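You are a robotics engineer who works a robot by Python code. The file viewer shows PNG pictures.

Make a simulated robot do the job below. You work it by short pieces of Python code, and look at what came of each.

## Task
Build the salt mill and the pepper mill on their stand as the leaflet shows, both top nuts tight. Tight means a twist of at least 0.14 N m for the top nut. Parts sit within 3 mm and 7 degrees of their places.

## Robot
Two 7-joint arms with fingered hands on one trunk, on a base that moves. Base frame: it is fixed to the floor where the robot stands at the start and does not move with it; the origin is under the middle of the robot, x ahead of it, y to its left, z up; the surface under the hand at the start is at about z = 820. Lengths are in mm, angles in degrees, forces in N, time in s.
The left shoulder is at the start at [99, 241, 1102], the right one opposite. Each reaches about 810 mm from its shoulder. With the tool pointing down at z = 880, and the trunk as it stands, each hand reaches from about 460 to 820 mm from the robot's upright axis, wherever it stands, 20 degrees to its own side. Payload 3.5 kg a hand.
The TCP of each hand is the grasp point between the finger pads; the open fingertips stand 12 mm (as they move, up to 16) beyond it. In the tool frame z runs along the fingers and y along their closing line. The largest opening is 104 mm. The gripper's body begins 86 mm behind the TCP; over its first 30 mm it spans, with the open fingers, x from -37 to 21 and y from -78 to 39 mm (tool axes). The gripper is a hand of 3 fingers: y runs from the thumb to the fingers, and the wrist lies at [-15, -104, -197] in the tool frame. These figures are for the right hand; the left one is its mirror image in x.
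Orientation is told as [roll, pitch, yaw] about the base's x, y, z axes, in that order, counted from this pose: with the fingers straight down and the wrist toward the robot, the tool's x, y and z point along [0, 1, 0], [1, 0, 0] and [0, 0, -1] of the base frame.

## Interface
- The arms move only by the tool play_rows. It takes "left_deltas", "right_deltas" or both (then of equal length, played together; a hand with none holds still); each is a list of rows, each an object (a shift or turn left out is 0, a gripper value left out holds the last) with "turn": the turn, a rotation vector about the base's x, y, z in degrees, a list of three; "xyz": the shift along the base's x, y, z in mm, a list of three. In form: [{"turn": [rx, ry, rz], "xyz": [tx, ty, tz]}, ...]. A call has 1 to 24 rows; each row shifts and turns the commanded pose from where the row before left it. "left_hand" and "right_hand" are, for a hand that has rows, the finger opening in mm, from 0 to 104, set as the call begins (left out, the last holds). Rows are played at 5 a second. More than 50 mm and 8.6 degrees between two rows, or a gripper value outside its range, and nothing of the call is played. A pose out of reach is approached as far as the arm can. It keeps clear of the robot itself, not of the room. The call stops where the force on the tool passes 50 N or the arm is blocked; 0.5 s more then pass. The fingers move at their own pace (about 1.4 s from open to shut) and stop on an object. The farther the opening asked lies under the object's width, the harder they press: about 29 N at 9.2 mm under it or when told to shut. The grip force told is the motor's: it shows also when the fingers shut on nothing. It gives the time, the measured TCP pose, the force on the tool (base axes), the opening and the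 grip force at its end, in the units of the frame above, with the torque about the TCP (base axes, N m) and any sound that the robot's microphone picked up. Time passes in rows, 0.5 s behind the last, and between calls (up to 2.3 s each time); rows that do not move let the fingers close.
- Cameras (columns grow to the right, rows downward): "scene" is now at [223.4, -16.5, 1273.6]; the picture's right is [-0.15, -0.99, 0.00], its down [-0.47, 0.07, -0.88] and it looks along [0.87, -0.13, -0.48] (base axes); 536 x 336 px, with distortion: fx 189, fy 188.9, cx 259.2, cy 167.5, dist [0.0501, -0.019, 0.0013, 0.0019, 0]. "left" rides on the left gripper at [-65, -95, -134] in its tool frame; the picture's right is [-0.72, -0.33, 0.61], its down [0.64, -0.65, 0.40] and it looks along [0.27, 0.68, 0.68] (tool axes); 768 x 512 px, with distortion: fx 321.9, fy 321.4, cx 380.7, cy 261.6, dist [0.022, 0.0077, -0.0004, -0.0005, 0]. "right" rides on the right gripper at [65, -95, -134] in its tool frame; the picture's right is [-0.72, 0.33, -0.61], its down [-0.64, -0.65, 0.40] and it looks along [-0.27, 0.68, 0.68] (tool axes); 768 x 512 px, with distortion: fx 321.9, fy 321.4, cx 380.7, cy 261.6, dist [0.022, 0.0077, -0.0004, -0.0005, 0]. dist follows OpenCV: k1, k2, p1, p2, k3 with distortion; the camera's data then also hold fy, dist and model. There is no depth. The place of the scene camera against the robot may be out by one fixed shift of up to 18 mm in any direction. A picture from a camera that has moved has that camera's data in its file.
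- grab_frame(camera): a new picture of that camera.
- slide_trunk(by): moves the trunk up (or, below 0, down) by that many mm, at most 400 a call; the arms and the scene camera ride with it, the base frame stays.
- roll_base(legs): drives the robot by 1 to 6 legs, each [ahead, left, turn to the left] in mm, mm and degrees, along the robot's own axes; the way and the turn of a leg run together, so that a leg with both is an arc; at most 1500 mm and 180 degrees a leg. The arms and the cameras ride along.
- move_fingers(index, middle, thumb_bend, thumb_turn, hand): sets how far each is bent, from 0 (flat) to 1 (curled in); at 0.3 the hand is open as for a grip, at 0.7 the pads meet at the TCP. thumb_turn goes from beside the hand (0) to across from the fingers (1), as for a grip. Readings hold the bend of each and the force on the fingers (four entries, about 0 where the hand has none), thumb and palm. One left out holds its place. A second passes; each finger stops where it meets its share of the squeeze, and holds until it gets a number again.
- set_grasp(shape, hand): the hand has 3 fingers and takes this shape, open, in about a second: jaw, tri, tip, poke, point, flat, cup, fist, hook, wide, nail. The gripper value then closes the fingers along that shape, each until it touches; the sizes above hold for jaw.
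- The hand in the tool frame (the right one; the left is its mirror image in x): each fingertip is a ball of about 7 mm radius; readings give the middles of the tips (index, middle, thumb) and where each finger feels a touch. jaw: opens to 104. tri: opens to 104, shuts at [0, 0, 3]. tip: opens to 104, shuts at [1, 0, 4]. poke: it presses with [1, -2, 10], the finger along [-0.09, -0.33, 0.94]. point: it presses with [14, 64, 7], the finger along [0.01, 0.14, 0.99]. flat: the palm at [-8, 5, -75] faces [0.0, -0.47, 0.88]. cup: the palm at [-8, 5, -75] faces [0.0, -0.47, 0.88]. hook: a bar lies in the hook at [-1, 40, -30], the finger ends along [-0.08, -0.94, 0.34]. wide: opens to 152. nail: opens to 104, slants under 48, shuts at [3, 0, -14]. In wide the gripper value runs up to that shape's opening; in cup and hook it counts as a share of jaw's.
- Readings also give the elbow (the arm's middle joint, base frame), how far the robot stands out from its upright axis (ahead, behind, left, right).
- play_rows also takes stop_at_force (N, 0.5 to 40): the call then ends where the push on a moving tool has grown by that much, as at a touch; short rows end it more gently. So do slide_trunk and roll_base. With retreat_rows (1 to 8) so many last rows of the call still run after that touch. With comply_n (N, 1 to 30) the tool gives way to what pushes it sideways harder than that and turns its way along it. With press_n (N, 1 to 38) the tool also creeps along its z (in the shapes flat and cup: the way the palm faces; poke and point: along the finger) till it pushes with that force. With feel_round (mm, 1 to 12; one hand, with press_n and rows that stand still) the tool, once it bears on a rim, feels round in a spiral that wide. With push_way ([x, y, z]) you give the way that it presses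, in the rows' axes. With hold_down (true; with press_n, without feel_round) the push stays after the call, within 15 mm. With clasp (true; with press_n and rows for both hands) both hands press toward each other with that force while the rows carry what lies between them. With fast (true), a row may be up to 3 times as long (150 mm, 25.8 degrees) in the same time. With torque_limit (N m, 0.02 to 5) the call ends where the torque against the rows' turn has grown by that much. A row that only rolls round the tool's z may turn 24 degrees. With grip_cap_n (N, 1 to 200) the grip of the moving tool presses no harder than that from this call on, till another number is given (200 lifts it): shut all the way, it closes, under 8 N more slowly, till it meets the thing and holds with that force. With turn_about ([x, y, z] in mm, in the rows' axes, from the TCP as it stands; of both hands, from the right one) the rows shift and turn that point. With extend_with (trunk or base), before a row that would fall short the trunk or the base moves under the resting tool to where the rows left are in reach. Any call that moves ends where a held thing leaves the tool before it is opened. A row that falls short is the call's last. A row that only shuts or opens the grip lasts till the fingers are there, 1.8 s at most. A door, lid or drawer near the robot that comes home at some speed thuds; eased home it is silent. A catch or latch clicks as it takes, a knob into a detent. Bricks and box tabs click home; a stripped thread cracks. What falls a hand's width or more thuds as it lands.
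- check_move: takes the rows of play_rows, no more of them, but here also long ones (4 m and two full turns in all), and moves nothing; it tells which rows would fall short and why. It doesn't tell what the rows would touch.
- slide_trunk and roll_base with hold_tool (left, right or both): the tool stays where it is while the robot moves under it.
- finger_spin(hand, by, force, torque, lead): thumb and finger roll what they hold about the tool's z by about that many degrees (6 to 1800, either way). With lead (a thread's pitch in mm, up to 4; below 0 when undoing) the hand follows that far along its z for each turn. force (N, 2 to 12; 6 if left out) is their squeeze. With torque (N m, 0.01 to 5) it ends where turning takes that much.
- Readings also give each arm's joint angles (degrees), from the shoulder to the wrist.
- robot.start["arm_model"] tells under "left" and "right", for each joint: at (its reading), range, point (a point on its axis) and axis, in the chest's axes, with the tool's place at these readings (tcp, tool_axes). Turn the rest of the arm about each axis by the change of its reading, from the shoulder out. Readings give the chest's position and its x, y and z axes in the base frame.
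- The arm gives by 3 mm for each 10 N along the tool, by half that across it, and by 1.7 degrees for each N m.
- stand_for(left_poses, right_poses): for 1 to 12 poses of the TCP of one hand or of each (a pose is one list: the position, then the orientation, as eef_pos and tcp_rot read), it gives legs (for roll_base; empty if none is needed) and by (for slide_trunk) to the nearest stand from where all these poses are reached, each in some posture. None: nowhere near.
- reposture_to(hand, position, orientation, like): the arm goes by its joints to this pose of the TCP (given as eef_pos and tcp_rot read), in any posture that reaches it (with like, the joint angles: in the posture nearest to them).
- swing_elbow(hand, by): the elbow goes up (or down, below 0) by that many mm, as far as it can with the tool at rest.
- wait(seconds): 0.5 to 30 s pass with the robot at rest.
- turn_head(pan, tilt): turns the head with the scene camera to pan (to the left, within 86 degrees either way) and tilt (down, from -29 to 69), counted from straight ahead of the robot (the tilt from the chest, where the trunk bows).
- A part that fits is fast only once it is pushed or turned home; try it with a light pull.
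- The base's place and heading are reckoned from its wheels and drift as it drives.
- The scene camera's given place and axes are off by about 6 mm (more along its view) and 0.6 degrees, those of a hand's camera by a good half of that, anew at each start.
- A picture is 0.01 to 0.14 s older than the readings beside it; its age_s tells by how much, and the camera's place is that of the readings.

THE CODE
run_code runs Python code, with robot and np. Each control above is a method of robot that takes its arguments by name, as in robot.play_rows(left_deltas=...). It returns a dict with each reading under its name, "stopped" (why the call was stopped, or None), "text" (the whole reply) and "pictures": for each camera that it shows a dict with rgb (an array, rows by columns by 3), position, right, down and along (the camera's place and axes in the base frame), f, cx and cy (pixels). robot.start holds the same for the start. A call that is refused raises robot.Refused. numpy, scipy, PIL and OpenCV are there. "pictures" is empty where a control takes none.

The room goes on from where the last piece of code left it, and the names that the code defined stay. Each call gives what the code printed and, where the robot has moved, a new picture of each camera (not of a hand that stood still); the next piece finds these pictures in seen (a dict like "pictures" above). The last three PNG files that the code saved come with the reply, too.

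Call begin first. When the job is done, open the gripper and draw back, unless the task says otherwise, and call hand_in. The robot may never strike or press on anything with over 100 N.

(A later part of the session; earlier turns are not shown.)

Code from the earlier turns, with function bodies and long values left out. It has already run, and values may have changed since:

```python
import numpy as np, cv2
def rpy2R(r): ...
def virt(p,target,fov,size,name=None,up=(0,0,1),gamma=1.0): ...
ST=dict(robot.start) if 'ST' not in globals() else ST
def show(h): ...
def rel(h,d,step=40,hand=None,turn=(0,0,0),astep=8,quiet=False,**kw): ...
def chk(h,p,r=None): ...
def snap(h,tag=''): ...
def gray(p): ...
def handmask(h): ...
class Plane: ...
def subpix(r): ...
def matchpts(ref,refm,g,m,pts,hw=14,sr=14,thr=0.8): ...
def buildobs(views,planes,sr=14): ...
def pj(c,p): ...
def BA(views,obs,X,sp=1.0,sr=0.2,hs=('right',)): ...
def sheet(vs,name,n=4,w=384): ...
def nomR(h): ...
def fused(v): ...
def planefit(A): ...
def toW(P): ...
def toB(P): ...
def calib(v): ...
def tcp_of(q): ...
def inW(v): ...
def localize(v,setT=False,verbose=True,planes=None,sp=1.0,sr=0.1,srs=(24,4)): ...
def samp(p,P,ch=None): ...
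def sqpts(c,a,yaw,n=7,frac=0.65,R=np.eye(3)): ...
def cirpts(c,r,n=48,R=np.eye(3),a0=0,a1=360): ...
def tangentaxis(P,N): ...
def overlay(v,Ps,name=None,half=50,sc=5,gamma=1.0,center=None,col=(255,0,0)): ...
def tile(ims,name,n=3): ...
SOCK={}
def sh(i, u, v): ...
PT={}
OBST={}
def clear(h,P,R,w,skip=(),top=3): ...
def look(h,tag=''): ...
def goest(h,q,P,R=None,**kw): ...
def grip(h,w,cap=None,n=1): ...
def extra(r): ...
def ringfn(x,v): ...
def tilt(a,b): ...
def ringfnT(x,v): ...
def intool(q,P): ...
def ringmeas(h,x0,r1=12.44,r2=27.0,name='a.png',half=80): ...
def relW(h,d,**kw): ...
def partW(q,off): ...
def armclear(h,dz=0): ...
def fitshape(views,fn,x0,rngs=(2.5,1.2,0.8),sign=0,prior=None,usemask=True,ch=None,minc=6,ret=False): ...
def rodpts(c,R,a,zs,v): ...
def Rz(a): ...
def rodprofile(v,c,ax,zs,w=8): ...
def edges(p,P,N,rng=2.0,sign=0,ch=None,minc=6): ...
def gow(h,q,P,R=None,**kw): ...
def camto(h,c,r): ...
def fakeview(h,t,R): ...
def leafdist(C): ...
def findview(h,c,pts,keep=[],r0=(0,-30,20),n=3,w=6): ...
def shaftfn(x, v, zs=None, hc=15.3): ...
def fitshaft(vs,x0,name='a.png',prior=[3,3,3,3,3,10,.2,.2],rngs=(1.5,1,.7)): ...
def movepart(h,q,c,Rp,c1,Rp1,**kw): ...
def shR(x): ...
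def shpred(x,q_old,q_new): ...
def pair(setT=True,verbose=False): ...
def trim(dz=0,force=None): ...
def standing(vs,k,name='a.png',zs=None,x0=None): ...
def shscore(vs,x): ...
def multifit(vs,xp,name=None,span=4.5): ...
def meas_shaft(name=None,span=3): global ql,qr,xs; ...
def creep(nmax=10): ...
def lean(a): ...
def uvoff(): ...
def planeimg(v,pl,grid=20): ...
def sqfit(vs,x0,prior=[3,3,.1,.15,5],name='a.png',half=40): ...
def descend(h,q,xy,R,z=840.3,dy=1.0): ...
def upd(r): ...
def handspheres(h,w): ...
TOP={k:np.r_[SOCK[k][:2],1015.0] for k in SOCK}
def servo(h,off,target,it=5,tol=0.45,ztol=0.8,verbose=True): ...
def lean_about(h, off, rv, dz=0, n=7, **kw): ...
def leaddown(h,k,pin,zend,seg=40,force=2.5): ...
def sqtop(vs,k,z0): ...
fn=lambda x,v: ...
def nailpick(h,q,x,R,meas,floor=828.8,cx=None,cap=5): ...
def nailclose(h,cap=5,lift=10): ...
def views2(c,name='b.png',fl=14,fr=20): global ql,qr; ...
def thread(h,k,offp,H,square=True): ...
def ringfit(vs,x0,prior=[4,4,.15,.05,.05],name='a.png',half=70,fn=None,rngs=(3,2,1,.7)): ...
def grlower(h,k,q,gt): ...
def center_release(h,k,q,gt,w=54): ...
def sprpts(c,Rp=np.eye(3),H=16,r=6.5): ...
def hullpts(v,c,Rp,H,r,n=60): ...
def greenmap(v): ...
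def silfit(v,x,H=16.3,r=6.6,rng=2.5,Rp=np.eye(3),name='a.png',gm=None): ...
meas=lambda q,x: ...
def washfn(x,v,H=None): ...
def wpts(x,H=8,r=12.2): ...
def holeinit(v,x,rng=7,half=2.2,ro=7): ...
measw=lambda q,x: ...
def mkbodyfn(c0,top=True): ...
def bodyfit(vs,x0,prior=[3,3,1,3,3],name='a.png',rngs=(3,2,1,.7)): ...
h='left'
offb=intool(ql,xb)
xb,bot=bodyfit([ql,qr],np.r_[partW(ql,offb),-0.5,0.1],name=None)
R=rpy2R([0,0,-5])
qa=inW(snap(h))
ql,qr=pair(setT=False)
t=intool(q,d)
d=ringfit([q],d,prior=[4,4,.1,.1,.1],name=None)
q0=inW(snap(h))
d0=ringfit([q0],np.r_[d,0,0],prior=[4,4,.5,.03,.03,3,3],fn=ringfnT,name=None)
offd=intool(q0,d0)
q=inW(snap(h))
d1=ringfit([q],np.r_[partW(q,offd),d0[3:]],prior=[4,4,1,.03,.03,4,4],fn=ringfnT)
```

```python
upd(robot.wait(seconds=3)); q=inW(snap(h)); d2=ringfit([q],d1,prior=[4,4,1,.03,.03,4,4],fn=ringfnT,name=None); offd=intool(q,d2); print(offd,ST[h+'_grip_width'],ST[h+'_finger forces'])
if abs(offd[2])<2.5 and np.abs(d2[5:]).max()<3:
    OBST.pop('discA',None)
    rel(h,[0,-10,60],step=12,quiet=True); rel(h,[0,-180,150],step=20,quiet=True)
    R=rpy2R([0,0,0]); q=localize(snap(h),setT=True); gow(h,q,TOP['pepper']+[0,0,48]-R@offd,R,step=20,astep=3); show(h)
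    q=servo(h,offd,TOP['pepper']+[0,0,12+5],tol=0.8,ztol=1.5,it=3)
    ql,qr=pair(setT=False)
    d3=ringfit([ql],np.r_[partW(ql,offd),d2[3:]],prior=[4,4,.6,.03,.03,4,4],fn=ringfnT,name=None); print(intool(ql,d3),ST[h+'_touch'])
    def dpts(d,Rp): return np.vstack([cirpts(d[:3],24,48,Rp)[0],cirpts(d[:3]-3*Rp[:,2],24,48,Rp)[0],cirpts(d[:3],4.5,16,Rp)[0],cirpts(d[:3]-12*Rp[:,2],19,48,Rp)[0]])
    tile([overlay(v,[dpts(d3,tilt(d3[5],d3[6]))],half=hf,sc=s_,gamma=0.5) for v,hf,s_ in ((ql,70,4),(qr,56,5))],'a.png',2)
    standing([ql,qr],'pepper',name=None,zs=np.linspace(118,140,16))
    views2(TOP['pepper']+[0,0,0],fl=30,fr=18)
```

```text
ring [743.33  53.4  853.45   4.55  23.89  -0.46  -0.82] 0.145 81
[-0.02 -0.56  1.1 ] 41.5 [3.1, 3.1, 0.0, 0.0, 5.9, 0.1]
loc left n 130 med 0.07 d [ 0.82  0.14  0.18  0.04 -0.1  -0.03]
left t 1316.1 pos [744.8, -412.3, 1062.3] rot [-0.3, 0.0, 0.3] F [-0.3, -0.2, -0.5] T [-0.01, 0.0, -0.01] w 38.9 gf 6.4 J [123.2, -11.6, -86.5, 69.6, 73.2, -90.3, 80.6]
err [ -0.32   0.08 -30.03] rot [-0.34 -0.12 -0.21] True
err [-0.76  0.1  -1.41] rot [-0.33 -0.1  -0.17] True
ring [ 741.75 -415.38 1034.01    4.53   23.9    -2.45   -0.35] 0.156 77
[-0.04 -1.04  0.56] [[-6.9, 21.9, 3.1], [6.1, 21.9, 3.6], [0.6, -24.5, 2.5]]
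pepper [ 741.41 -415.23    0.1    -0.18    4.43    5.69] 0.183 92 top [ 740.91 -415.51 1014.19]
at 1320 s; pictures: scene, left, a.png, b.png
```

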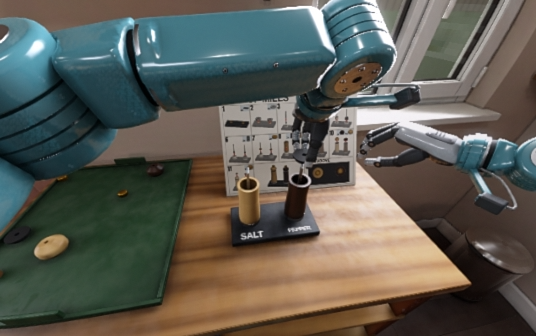

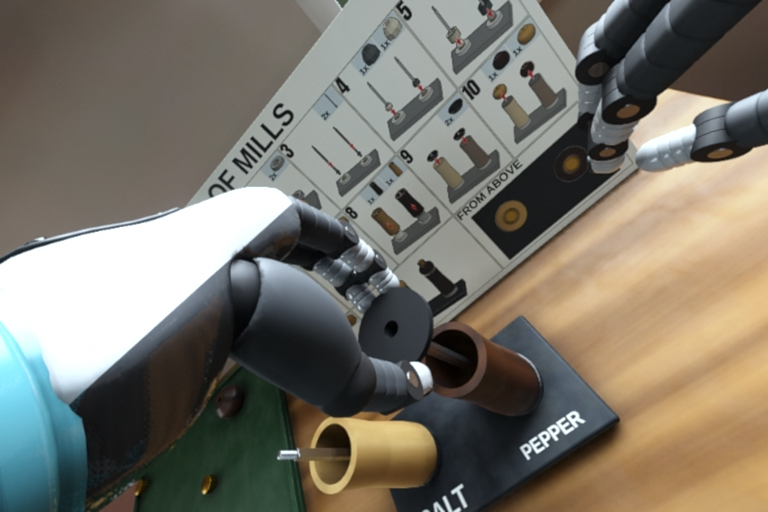

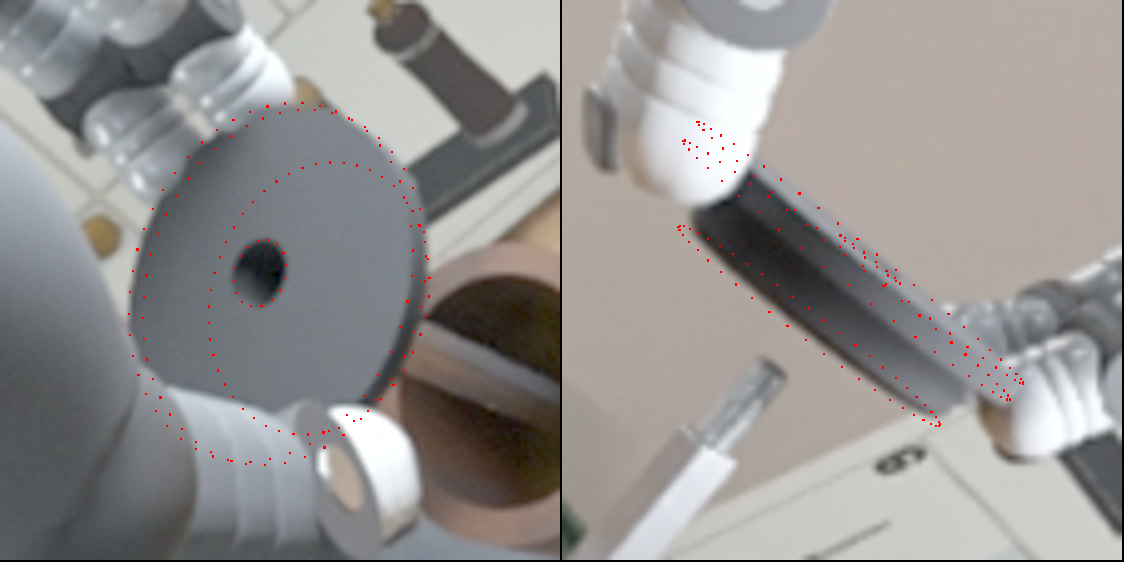

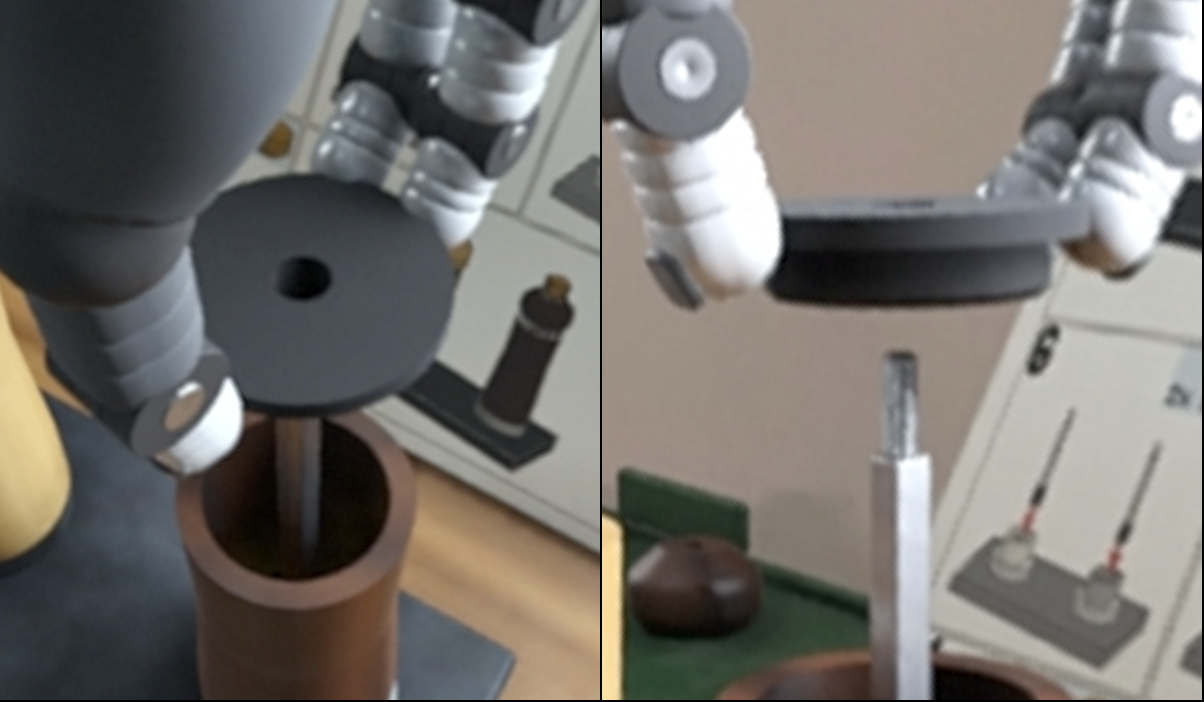

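```python
offd=np.array([0.15,-0.7,1.0]); TOP['pepper'][:2]=[741.2,-415.35]
rel(h,[0,0,0],turn=(2,0.3,0),astep=1,quiet=True)
q=localize(snap(h),verbose=False); d3=ringfit([q],np.r_[partW(q,offd),4.53,23.9,0,0],prior=[4,4,.2,.03,.03,4,4],fn=ringfnT,name=None); print(intool(q,d3))
offdb=offd+intool(q,d3[:3]-12*tilt(d3[5],d3[6])[:,2])-intool(q,d3); print(offdb)
res=thread(h,'pepper',offdb,0); print(res)
views2(TOP['pepper']+[0,0,-10],fl=30,fr=18); print(ST[h+'_force'],ST[h+'_touch'],ST[h+'_finger forces'],partW(ql,offdb)-TOP['pepper'])
```

```text
ring [ 741.55 -415.62 1033.32    4.51   23.91   -0.79   -0.6 ] 0.177 81
[-0.17 -0.78  0.92]
[-0.38 -0.52 12.99]
err [-0.66  0.04 -4.79] rot [1.75 0.27 0.08] True
err [0.57 0.78 0.2 ] rot [1.76 0.27 0.08] True
err [ 0.39 -0.3   0.25] rot [1.75 0.27 0.09] True
err [-0.19  0.06 -7.84] rot [1.73 0.29 0.07] True
err [-0.01  0.98  0.71] rot [1.74 0.28 0.07] True
err [-0.1  -0.06 -0.25] rot [1.74 0.26 0.07] True
ok
[-0.2, -0.1, 0.6] [[-6.9, 22.0, 5.4], [6.8, 21.7, 3.8], [-0.6, -23.8, 3.5]] [2.7, 3.2, 0.0, 0.0, 5.8, 0.0] [ -0.64   0.42 -18.9 ]
at 1331 s; pictures: scene, left, b.png
```

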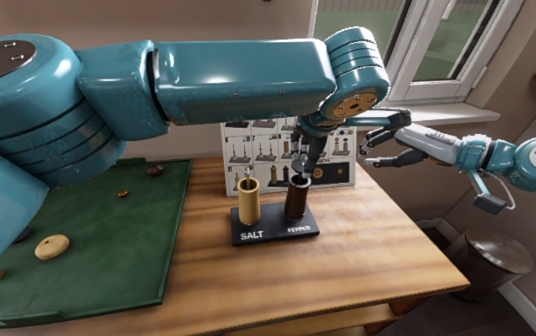

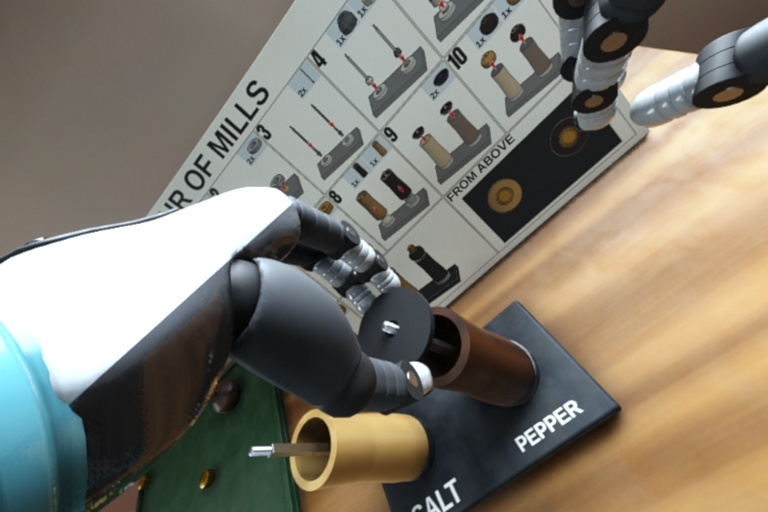

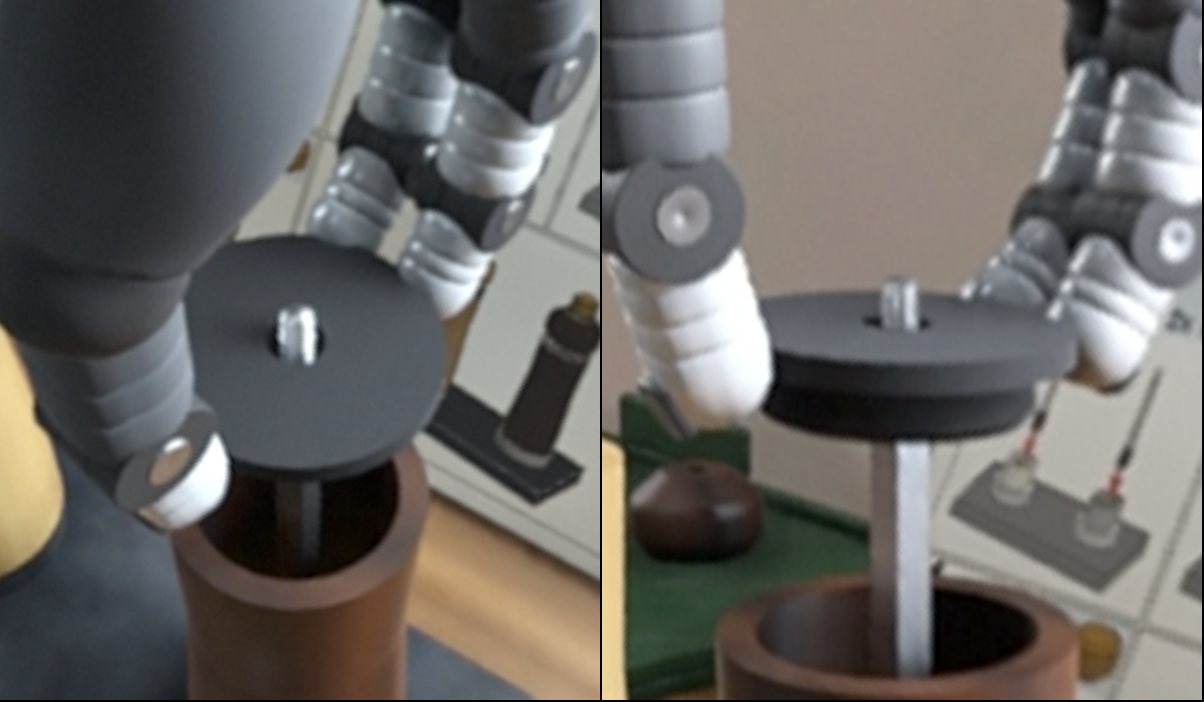

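```python
tg=PT['body_pepper'][:2]
r=relW(h,np.r_[tg,969]-partW(ql,offdb),step=2.5,stop_at_force=2,quiet=True)
q=servo(h,offdb,np.r_[tg,966.8],tol=0.45)
r=rel(h,[0,0,-10],step=0.8,stop_at_force=1.8,quiet=True)
views2(np.r_[tg,970],fl=30,fr=18); print(ST[h+'_force'],ST[h+'_touch'],ST[h+'_finger forces'],partW(ql,offdb)-np.r_[tg,957.3])
```

```text
err [ 0.48 -0.83 -1.33] rot [1.75 0.29 0.08] True
err [-0.47  0.19 -1.24] rot [1.74 0.28 0.07] True
err [-0.46  0.19 -0.14] rot [1.74 0.28 0.07] True
err [0.48 0.05 0.97] rot [1.74 0.27 0.07] True
err [ 0.51  1.06 -0.07] rot [1.75 0.27 0.08] True
STOPPED: stopped in row 9 (left hand): the force on the tool changed 
[0.6, 0.1, 2.1] [[-6.6, 20.8, 4.1], [6.1, 23.2, 6.0], [0.2, -24.5, 2.1]] [3.2, 5.1, 0.0, 0.1, 5.9, 0.1] [ 0.05 -0.22  5.74]
at 1341 s; pictures: scene, left, b.png
```

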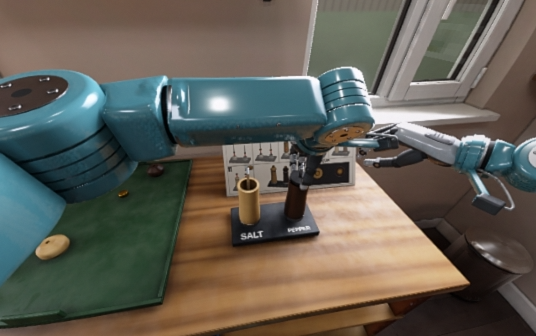

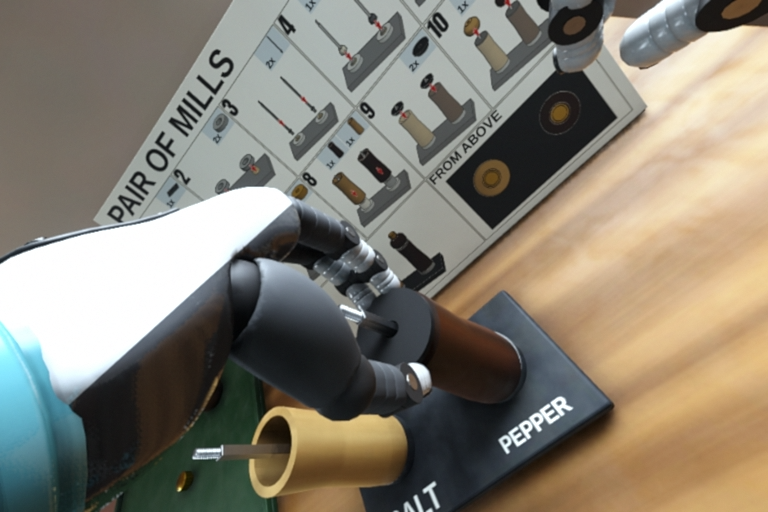

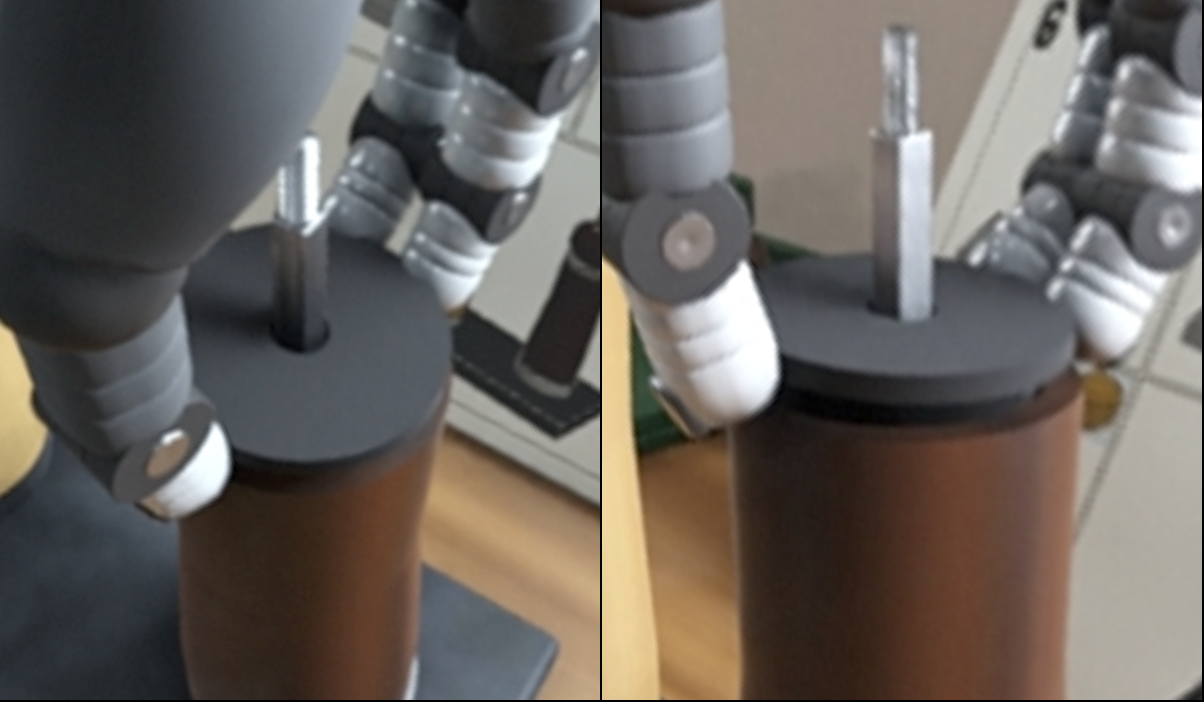

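```python
rel(h,[0,0,0.5],quiet=True); grip(h,64,n=3)
rel(h,[0,0,25],step=5,stop_at_force=3,quiet=True); rel(h,[0,0,55],step=15,stop_at_force=3,quiet=True)
ql,qr=pair(setT=False); d=ringfit([ql,qr],np.r_[SOCK['pepper'][:2],969.3,4.5,24,0,0],prior=[3,3,2,.05,.05,3,3],fn=ringfnT,half=80); print(d[:2]-SOCK['pepper'][:2]); PT['disc_pepper']=d
views2(np.r_[tg,970],fl=24,fr=18)
```

```text
grip 63.5 gf 0.0 ff [0.0, 0.0, 0.0, 0.0, 0.0, 0.1] F [-0.1, 0.1, -0.1] [[-8.9, 38.6, 4.1], [8.7, 38.0, 3.2], [-0.2, -39.8, 3.3]]
ring [ 740.17 -415.46  969.92    4.57   23.99   -0.09    0.18] 0.191 164
[-1.34 -0.24]
at 1348 s; pictures: scene, left, a.png, b.png
```

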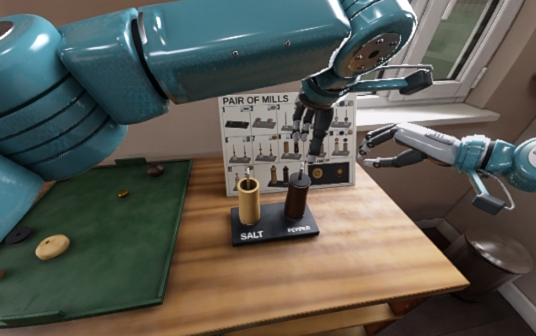

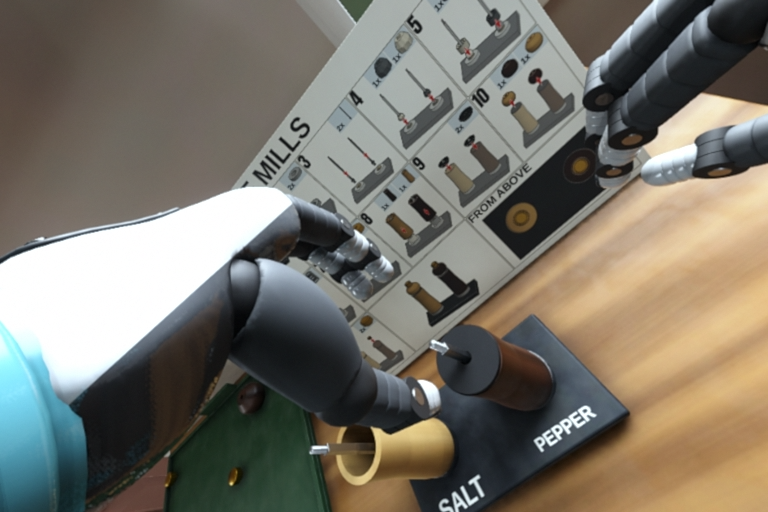

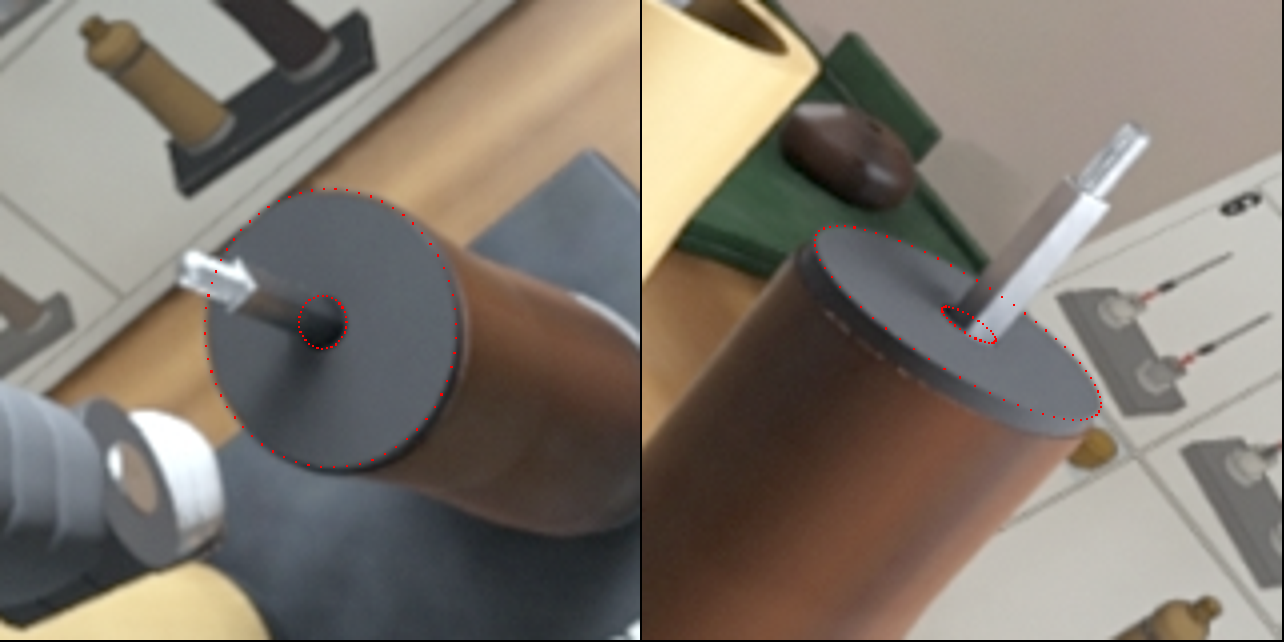

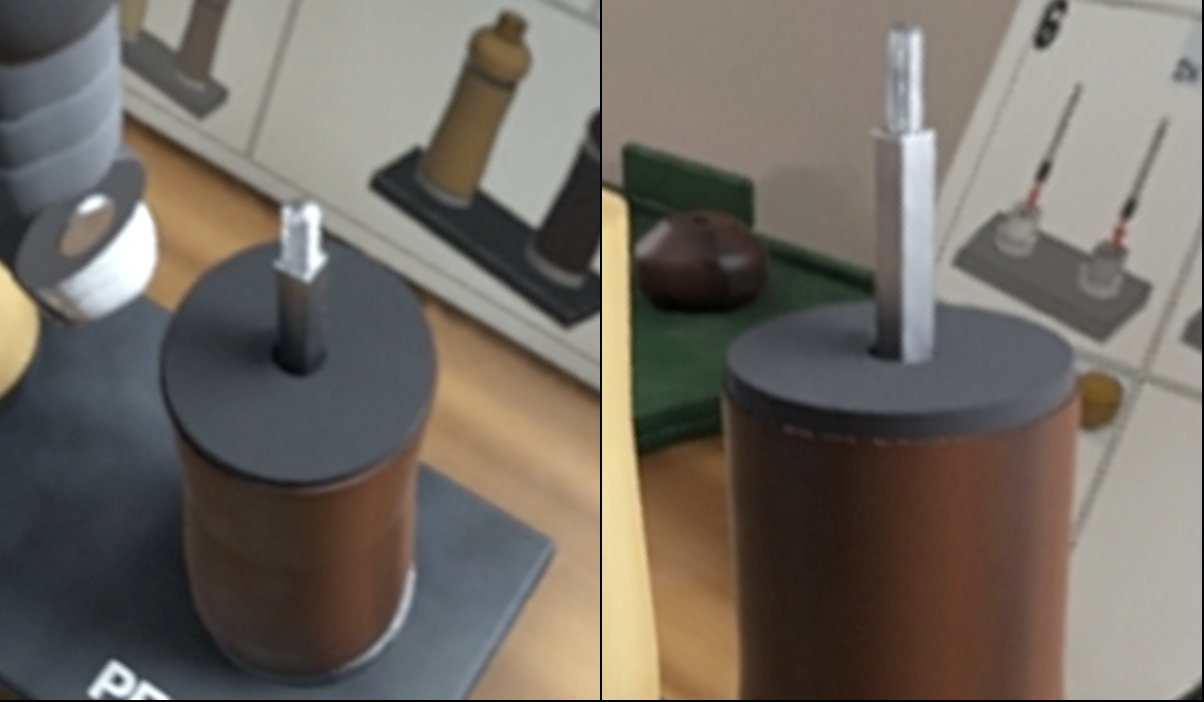

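```python
OBST['stP']=(741.5,-415.2,27,970)
R=rpy2R([0,0,0]); rel(h,[0,0,18],quiet=True); q=inW(snap(h)); gow(h,q,[740,-170,1062],R,step=25,hand=64); q=localize(snap(h),setT=True)
print(clear(h,np.array([741.1,269,841]),R,64,skip=('discB',)),str(chk(h,toB([741,269,839]),[0,0,0]))[:60])
gow(h,q,[741.1,269,960],R,step=28); q=inW(snap(h))
gow(h,q,[741.1,269,880],R,step=12,stop_at_force=3); qa=inW(snap(h)); d=ringfit([qa],PT['discB'],prior=[4,4,.1,.1,.1],name='c.png',rngs=(4,3,2,1,.7)); print(armclear(h))
q=descend(h,qa,d[:2],R,dy=1.5)
d=ringfit([q],d,prior=[4,4,.1,.1,.1],name=None); t=intool(q,d)-[0,-1,0]; print(t)
if abs(t[0])>0.8 or abs(t[1])>1.5: relW(h,R@np.r_[0.8*t[:2],0]+[0,0,1.5],quiet=True)
else: rel(h,[0,0,1.5],quiet=True)
q=inW(snap(h)); d=ringfit([q],d,prior=[4,4,.1,.1,.1]); print(intool(q,d),ST[h+'_force'],ST[h+'_finger forces'])
```

```text
loc left n 154 med 0.07 d [-0.66  0.04  0.08 -0.01 -0.09 -0.08]
[(30.5, 'holdA', 14), (77.0, 'headL', 14), (83.4, 'holdB', 14)] every row is in reach
left fingertips at the last pose, as n
ring [741.14 269.26 840.59   4.55  24.02] 0.104 68
([(182, 'holdA'), (185, 'holdB')], array([ 359.64,  256.52, 1113.37]))
at [ 0.57 -0.59 16.83]
STOPPED: stopped in row 7 (left hand): the force on the tool changed 
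down [0.61 0.38 0.35] [-0.9, 0.0, 0.9] [0.0, 1.4, 0.0, 0.0, 0.0, 0.0] [None, [11.9, 38.6, 11.6], None]
ring [742.03 269.31 840.58   4.59  23.98] 0.109 60
[-0.32 -0.22  0.07]
ring [742.12 269.39 840.59   4.63  24.02] 0.135 60
[-0.28 -1.1   0.33] [-1.0, -0.2, 0.3] [0.0, 0.5, 0.0, 0.1, 0.1, 0.1]
at 1367 s; pictures: scene, left, c.png, a.png
```

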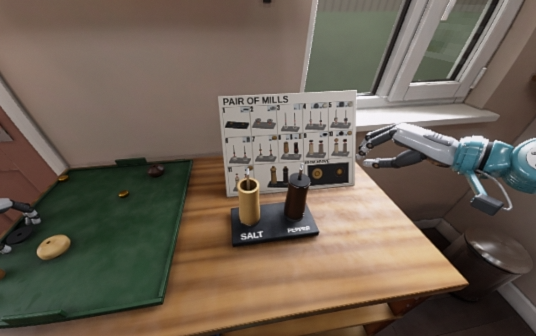

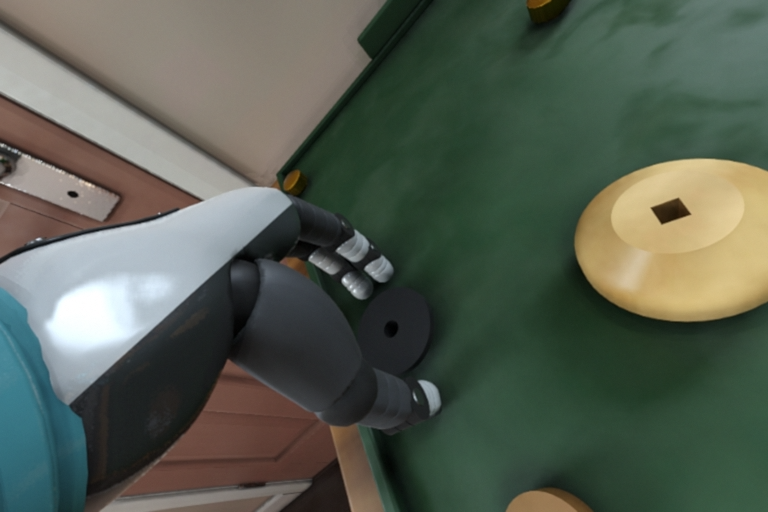

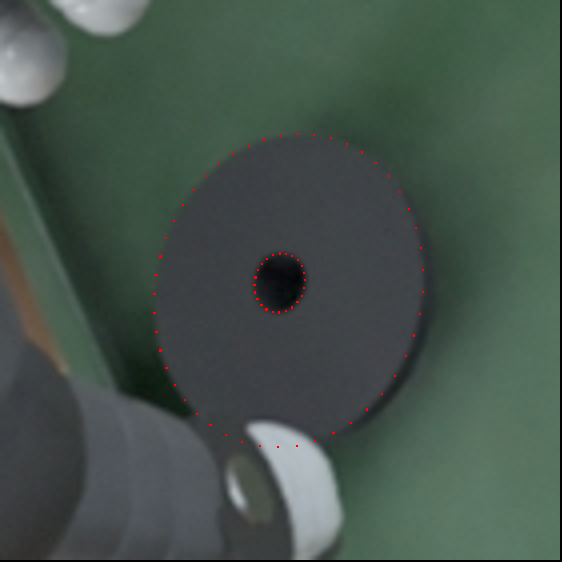

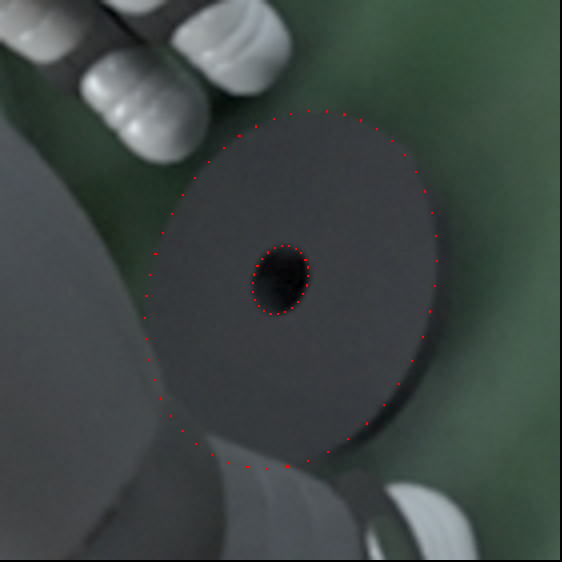

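```python
rel(h,[0,0,0.9],quiet=True)
grip(h,0,cap=6,n=4); print(ST.get(h+'_touch'))
q0=inW(snap(h)); d0=ringfit([q0],np.r_[d[:3],4.53,23.92,0,0],prior=[4,4,.5,.03,.03,3,3],fn=ringfnT,name=None); offd=intool(q0,d0); print(offd)
rel(h,[0,0,15],step=4,quiet=True); print(ST[h+'_grip_width'],ST[h+'_finger forces'],ST.get(h+'_touch'))
upd(robot.wait(seconds=2))
q=inW(snap(h)); d2=ringfit([q],np.r_[partW(q,offd),d0[3:]],prior=[4,4,1,.03,.03,4,4],fn=ringfnT,name='c.png'); offd=intool(q,d2); print(offd)
if abs(offd[2])<2.8 and np.abs(d2[5:]).max()<3.5 and min(ST[h+'_finger forces'][i] for i in (0,1,4))>1.5:
    OBST.pop('discB',None)
    rel(h,[0,-10,60],step=12,quiet=True); rel(h,[0,-380,150],step=22,quiet=True)
    q=localize(snap(h),setT=True); gow(h,q,TOP['salt']+[0,0,48]-R@offd,R,step=20,astep=3); show(h)
    q=servo(h,offd,TOP['salt']+[0,0,12+5],tol=0.8,ztol=1.5,it=3)
    ql,qr=pair(setT=False)
    d3=ringfit([ql,qr],np.r_[partW(ql,offd),d2[3:]],prior=[4,4,1,.03,.03,4,4],fn=ringfnT,name=None); print(intool(ql,d3),ST[h+'_touch'])
    d4=ringfit([ql],d3,prior=[4,4,.3,.03,.03,4,4],fn=ringfnT,name=None); print(intool(ql,d4))
    tile([overlay(v,[dpts(d4,tilt(d4[5],d4[6]))],half=hf,sc=s_,gamma=0.5) for v,hf,s_ in ((ql,70,4),(qr,46,6))],'a.png',2)
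    standing([ql,qr],'salt',name=None,zs=np.linspace(118,140,16))
    views2(TOP['salt']+[0,0,0],fl=30,fr=13)
```

```text
grip 42.0 gf 5.7 ff [2.9, 2.7, 0.0, 0.0, 5.6, 0.0] F [0.2, 0.4, -0.1] [[-8.3, 27.5, 4.3], [9.4, 27.1, 3.3], [0.3, -30.6, 3.1]]
[[-8.1, 22.1, 4.1], [8.3, 21.8, 3.6], [0.9, -25.3, 2.1]]
ring [741.3  268.71 841.04   4.55  23.93  -1.29  -0.4 ] 0.118 73
[ 0.06 -0.97  0.72]
42.0 [3.0, 2.7, 0.1, 0.0, 5.6, 0.1] [[-7.6, 22.1, 4.5], [7.7, 22.1, 4.2], [0.3, -24.9, 3.0]]
ring [740.95 270.34 855.55   4.56  23.93  -2.02  -0.5 ] 0.122 71
[ 0.03 -1.05  0.62]
loc left n 95 med 0.07 d [-0.25 -0.31  0.61  0.03 -0.06  0.04]
left t 1382.4 pos [737.3, -294.2, 1062.9] rot [-0.4, -0.3, 0.3] F [-1.2, 0.6, -0.2] T [-0.03, 0.01, 0.01] w 41.1 gf 5.8 J [118.9, 11.5, -82.0, 97.1, 70.7, -95.7, 83.4]
err [ -0.42   0.61 -29.79] rot [-0.42 -0.36 -0.02] True
err [-0.66  2.11 -0.27] rot [-0.41 -0.35 -0.02] True
err [ 0.64 -0.59 -0.11] rot [-0.41 -0.35 -0.01] True
ring [ 733.28 -295.05 1032.17    4.56   23.96   -1.32   -0.78] 0.104 119
[-0.04 -1.31  0.58] [[-8.1, 21.5, 4.1], [8.8, 21.1, 4.6], [0.7, -25.2, 2.6]]
ring [ 733.22 -295.09 1032.28    4.56   23.97   -0.64   -0.45] 0.133 74
[-0.08 -1.37  0.47]
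salt [ 733.91 -295.44   -0.23    0.12    2.68    5.77] 0.147 91 top [ 734.23 -294.82 1014.09]
at 1387 s; pictures: scene, left, c.png, a.png, b.png
```

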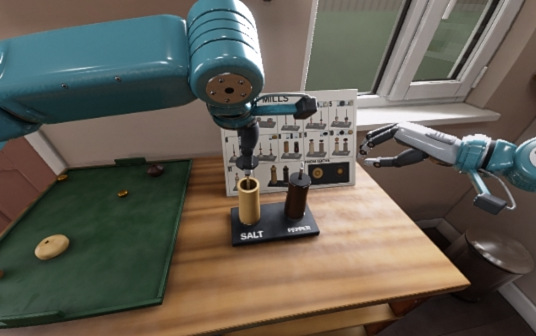

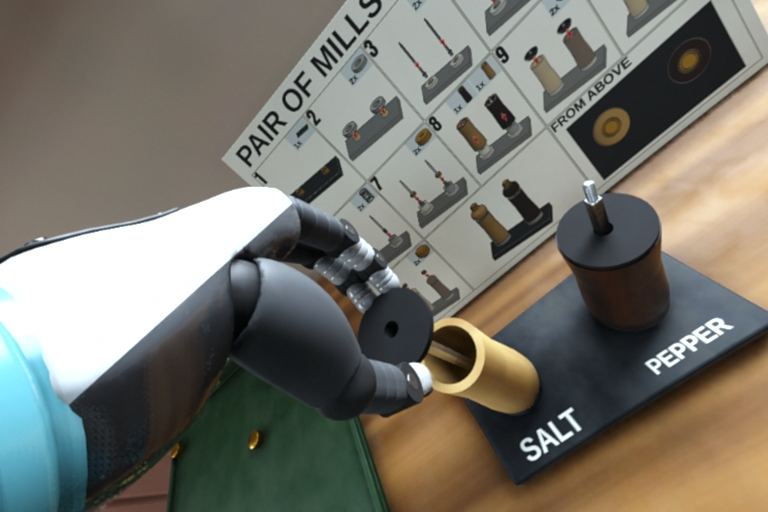

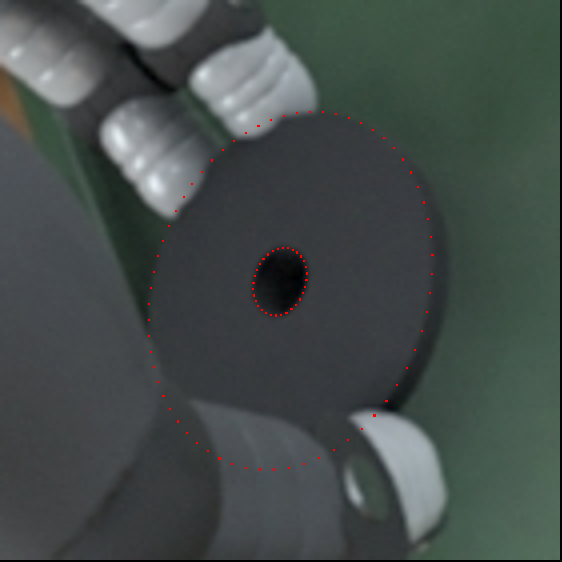

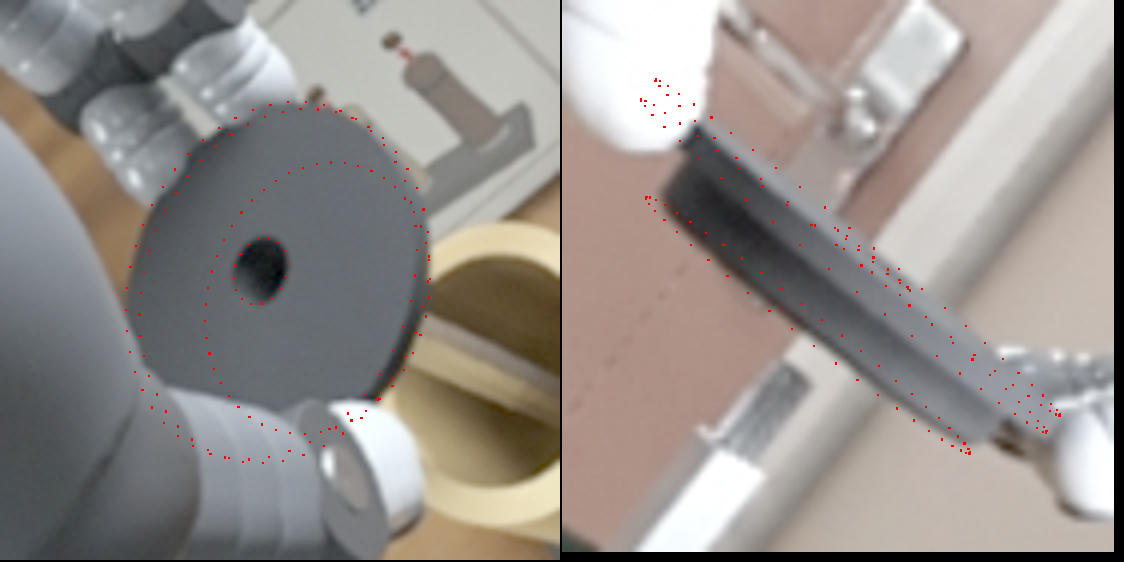

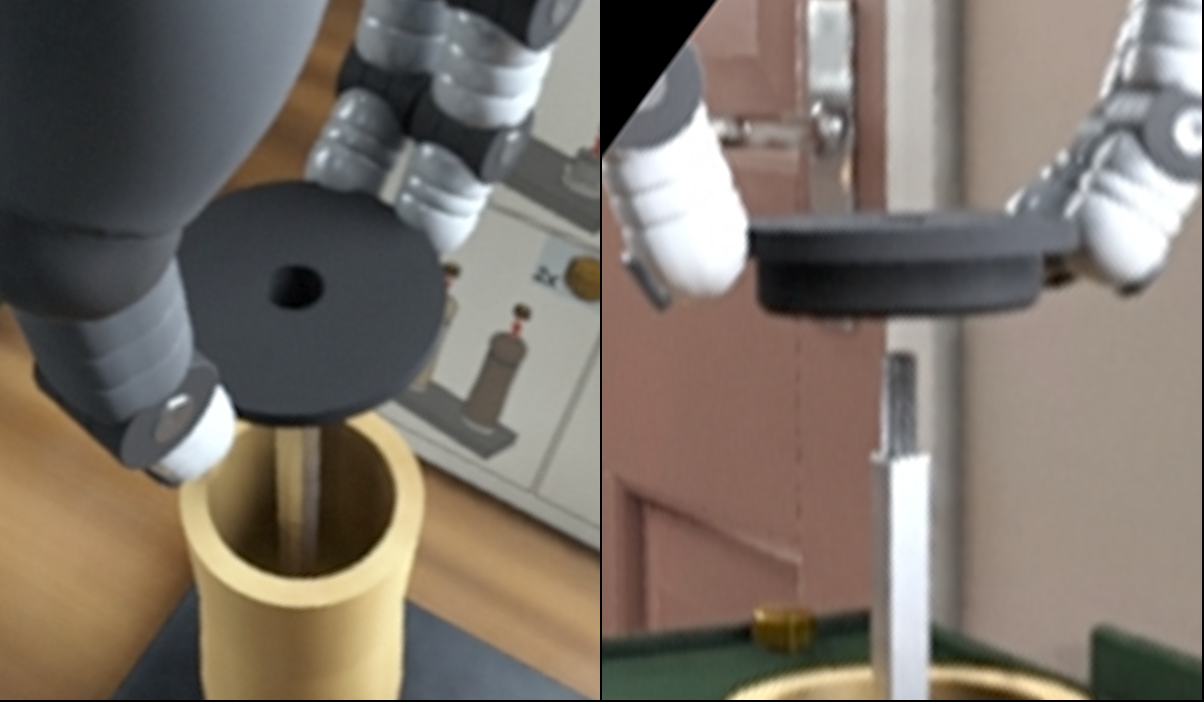

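```python
offd=np.array([-0.02,-1.1,0.6]); TOP['salt'][:2]=[734.2,-295.2]
offdb=offd+intool(ql,d3[:3]-12*tilt(d3[5],d3[6])[:,2])-intool(ql,d3); print(offdb)
rel(h,[0,0,0],turn=(1.2,0.6,0),astep=1,quiet=True)
res=thread(h,'salt',offdb,0); print(res)
if res=='ok':
    tg=PT['body_salt'][:2]; q=localize(snap(h),verbose=False)
    r=relW(h,np.r_[tg,969]-partW(q,offdb),step=2.5,stop_at_force=2,quiet=True)
    q=servo(h,offdb,np.r_[tg,966.8],tol=0.5)
    r=rel(h,[0,0,-10],step=0.8,stop_at_force=1.8,quiet=True)
    views2(np.r_[tg,970],fl=30,fr=13); print(ST[h+'_force'],ST[h+'_touch'],ST[h+'_finger forces'],partW(ql,offdb)-np.r_[tg,957.3])
else: views2(TOP['salt']+[0,0,-10],fl=30,fr=13)
```

```text
[-0.21 -1.01 12.6 ]
err [ 0.06  0.36 -3.5 ] rot [ 0.93  0.33 -0.01] True
err [ 0.11 -0.05  0.57] rot [ 0.92  0.33 -0.  ] True
err [ 1.57 -0.83 -7.63] rot [ 0.92  0.34 -0.01] True
err [-0.63  0.66 -0.12] rot [ 0.92  0.35 -0.01] True
err [-0.67  0.59 -0.17] rot [ 0.92  0.34 -0.  ] True
err [0.06 0.21 0.03] rot [0.94 0.35 0.01] True
ok
err [ 0.81 -0.6  -1.29] rot [ 0.92  0.33 -0.01] True
err [ 0.83 -0.57 -0.27] rot [ 0.92  0.34 -0.01] True
err [-0.03  0.56 -0.15] rot [ 0.92  0.33 -0.01] True
err [-0.06  0.49 -0.18] rot [ 0.92  0.33 -0.  ] True
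STOPPED: stopped in row 13 (left hand): the force on the tool changed
[0.2, 0.0, 0.6] [[-7.7, 21.8, 3.8], [7.8, 21.2, 3.8], [0.1, -25.1, 2.5]] [2.1, 3.1, 0.1, 0.0, 5.4, 0.0] [ 0.69 -1.22  1.99]
at 1406 s; pictures: scene, left, b.png
```

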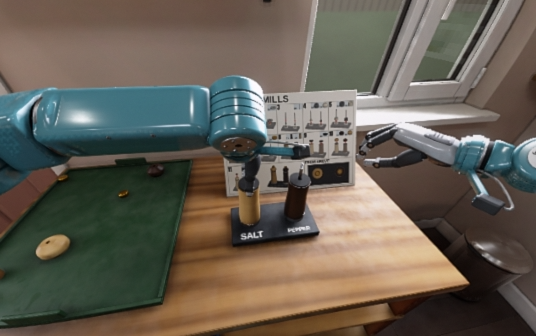

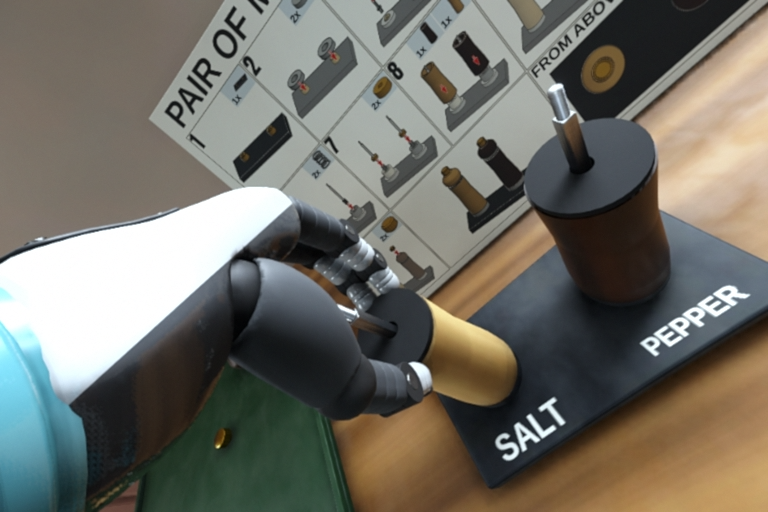

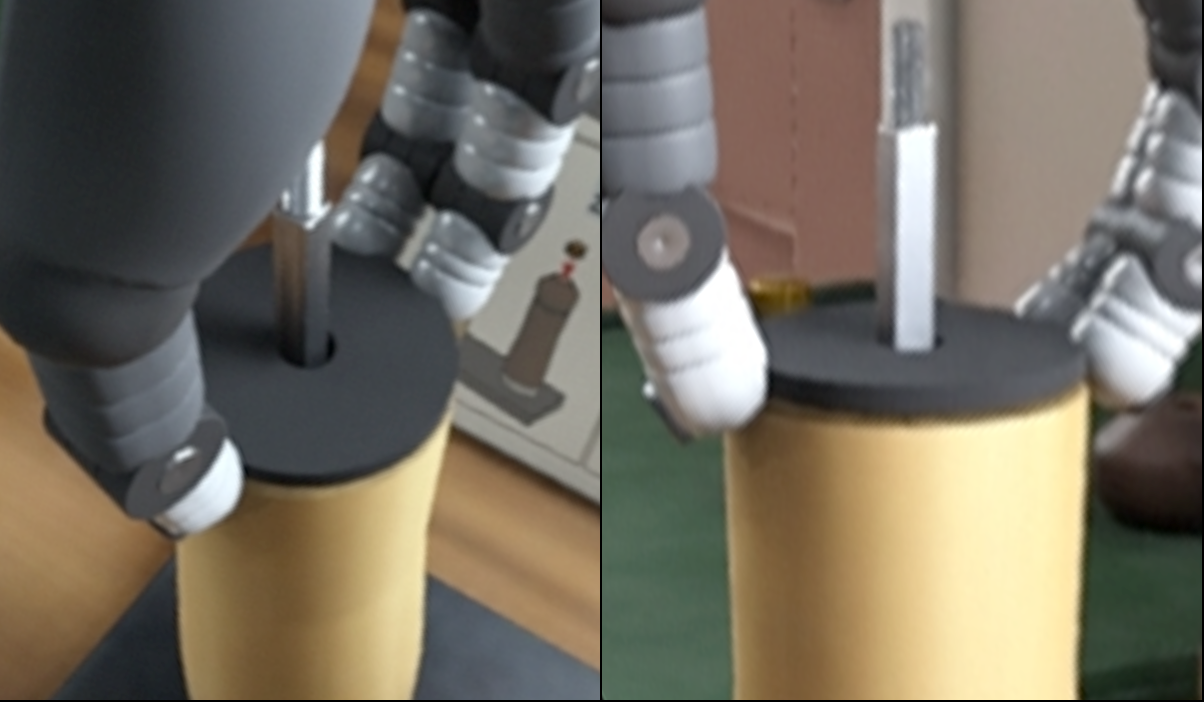

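```python
relW(h,[-0.6,0.9,0.2],quiet=True); grip(h,64,n=3)
rel(h,[0,0,25],step=5,stop_at_force=3,quiet=True); rel(h,[0,0,60],step=15,stop_at_force=3,quiet=True)
ql,qr=pair(setT=False)
for k in ('salt','pepper'):
    d=ringfit([ql,qr],np.r_[SOCK[k][:2],969.8,4.5,24,0,0],prior=[3,3,2,.05,.05,3,3],fn=ringfnT,name=None); print(k,d[:2]-SOCK[k][:2]); PT['disc_'+k]=d
    standing([ql,qr],k,name=None,zs=np.linspace(120,141,16))
OBST['stS']=(734,-295.5,27,970)
tile([virt(qr,np.r_[SOCK[k][:2],925],f_,(450,800),gamma=0.8)['rgb'] for k,f_ in (('salt',17),('pepper',22))],'b.png',2)
```

```text
grip 61.9 gf 0.0 ff [0.0, 0.0, 0.0, 0.0, 0.0, 0.1] F [0.4, 0.7, -0.2] [[-9.3, 37.4, 3.3], [9.0, 38.5, 3.4], [-0.1, -40.5, 2.7]]
ring [ 733.65 -296.01  970.07    4.47   24.08   -0.38   -1.14] 0.231 140
salt [-0.39 -0.48]
salt [ 734.03 -295.53   -0.1     0.03    4.14    5.71] 0.123 92 top [ 734.12 -295.27 1014.09]
ring [ 740.35 -415.02  969.66    4.61   24.      0.04    0.26] 0.197 167
pepper [-1.16  0.19]
pepper [ 741.07 -415.12   -0.05    0.03    5.45    5.56] 0.074 90 top [ 741.16 -414.98 1014.19]
at 1414 s; pictures: scene, left, b.png
```

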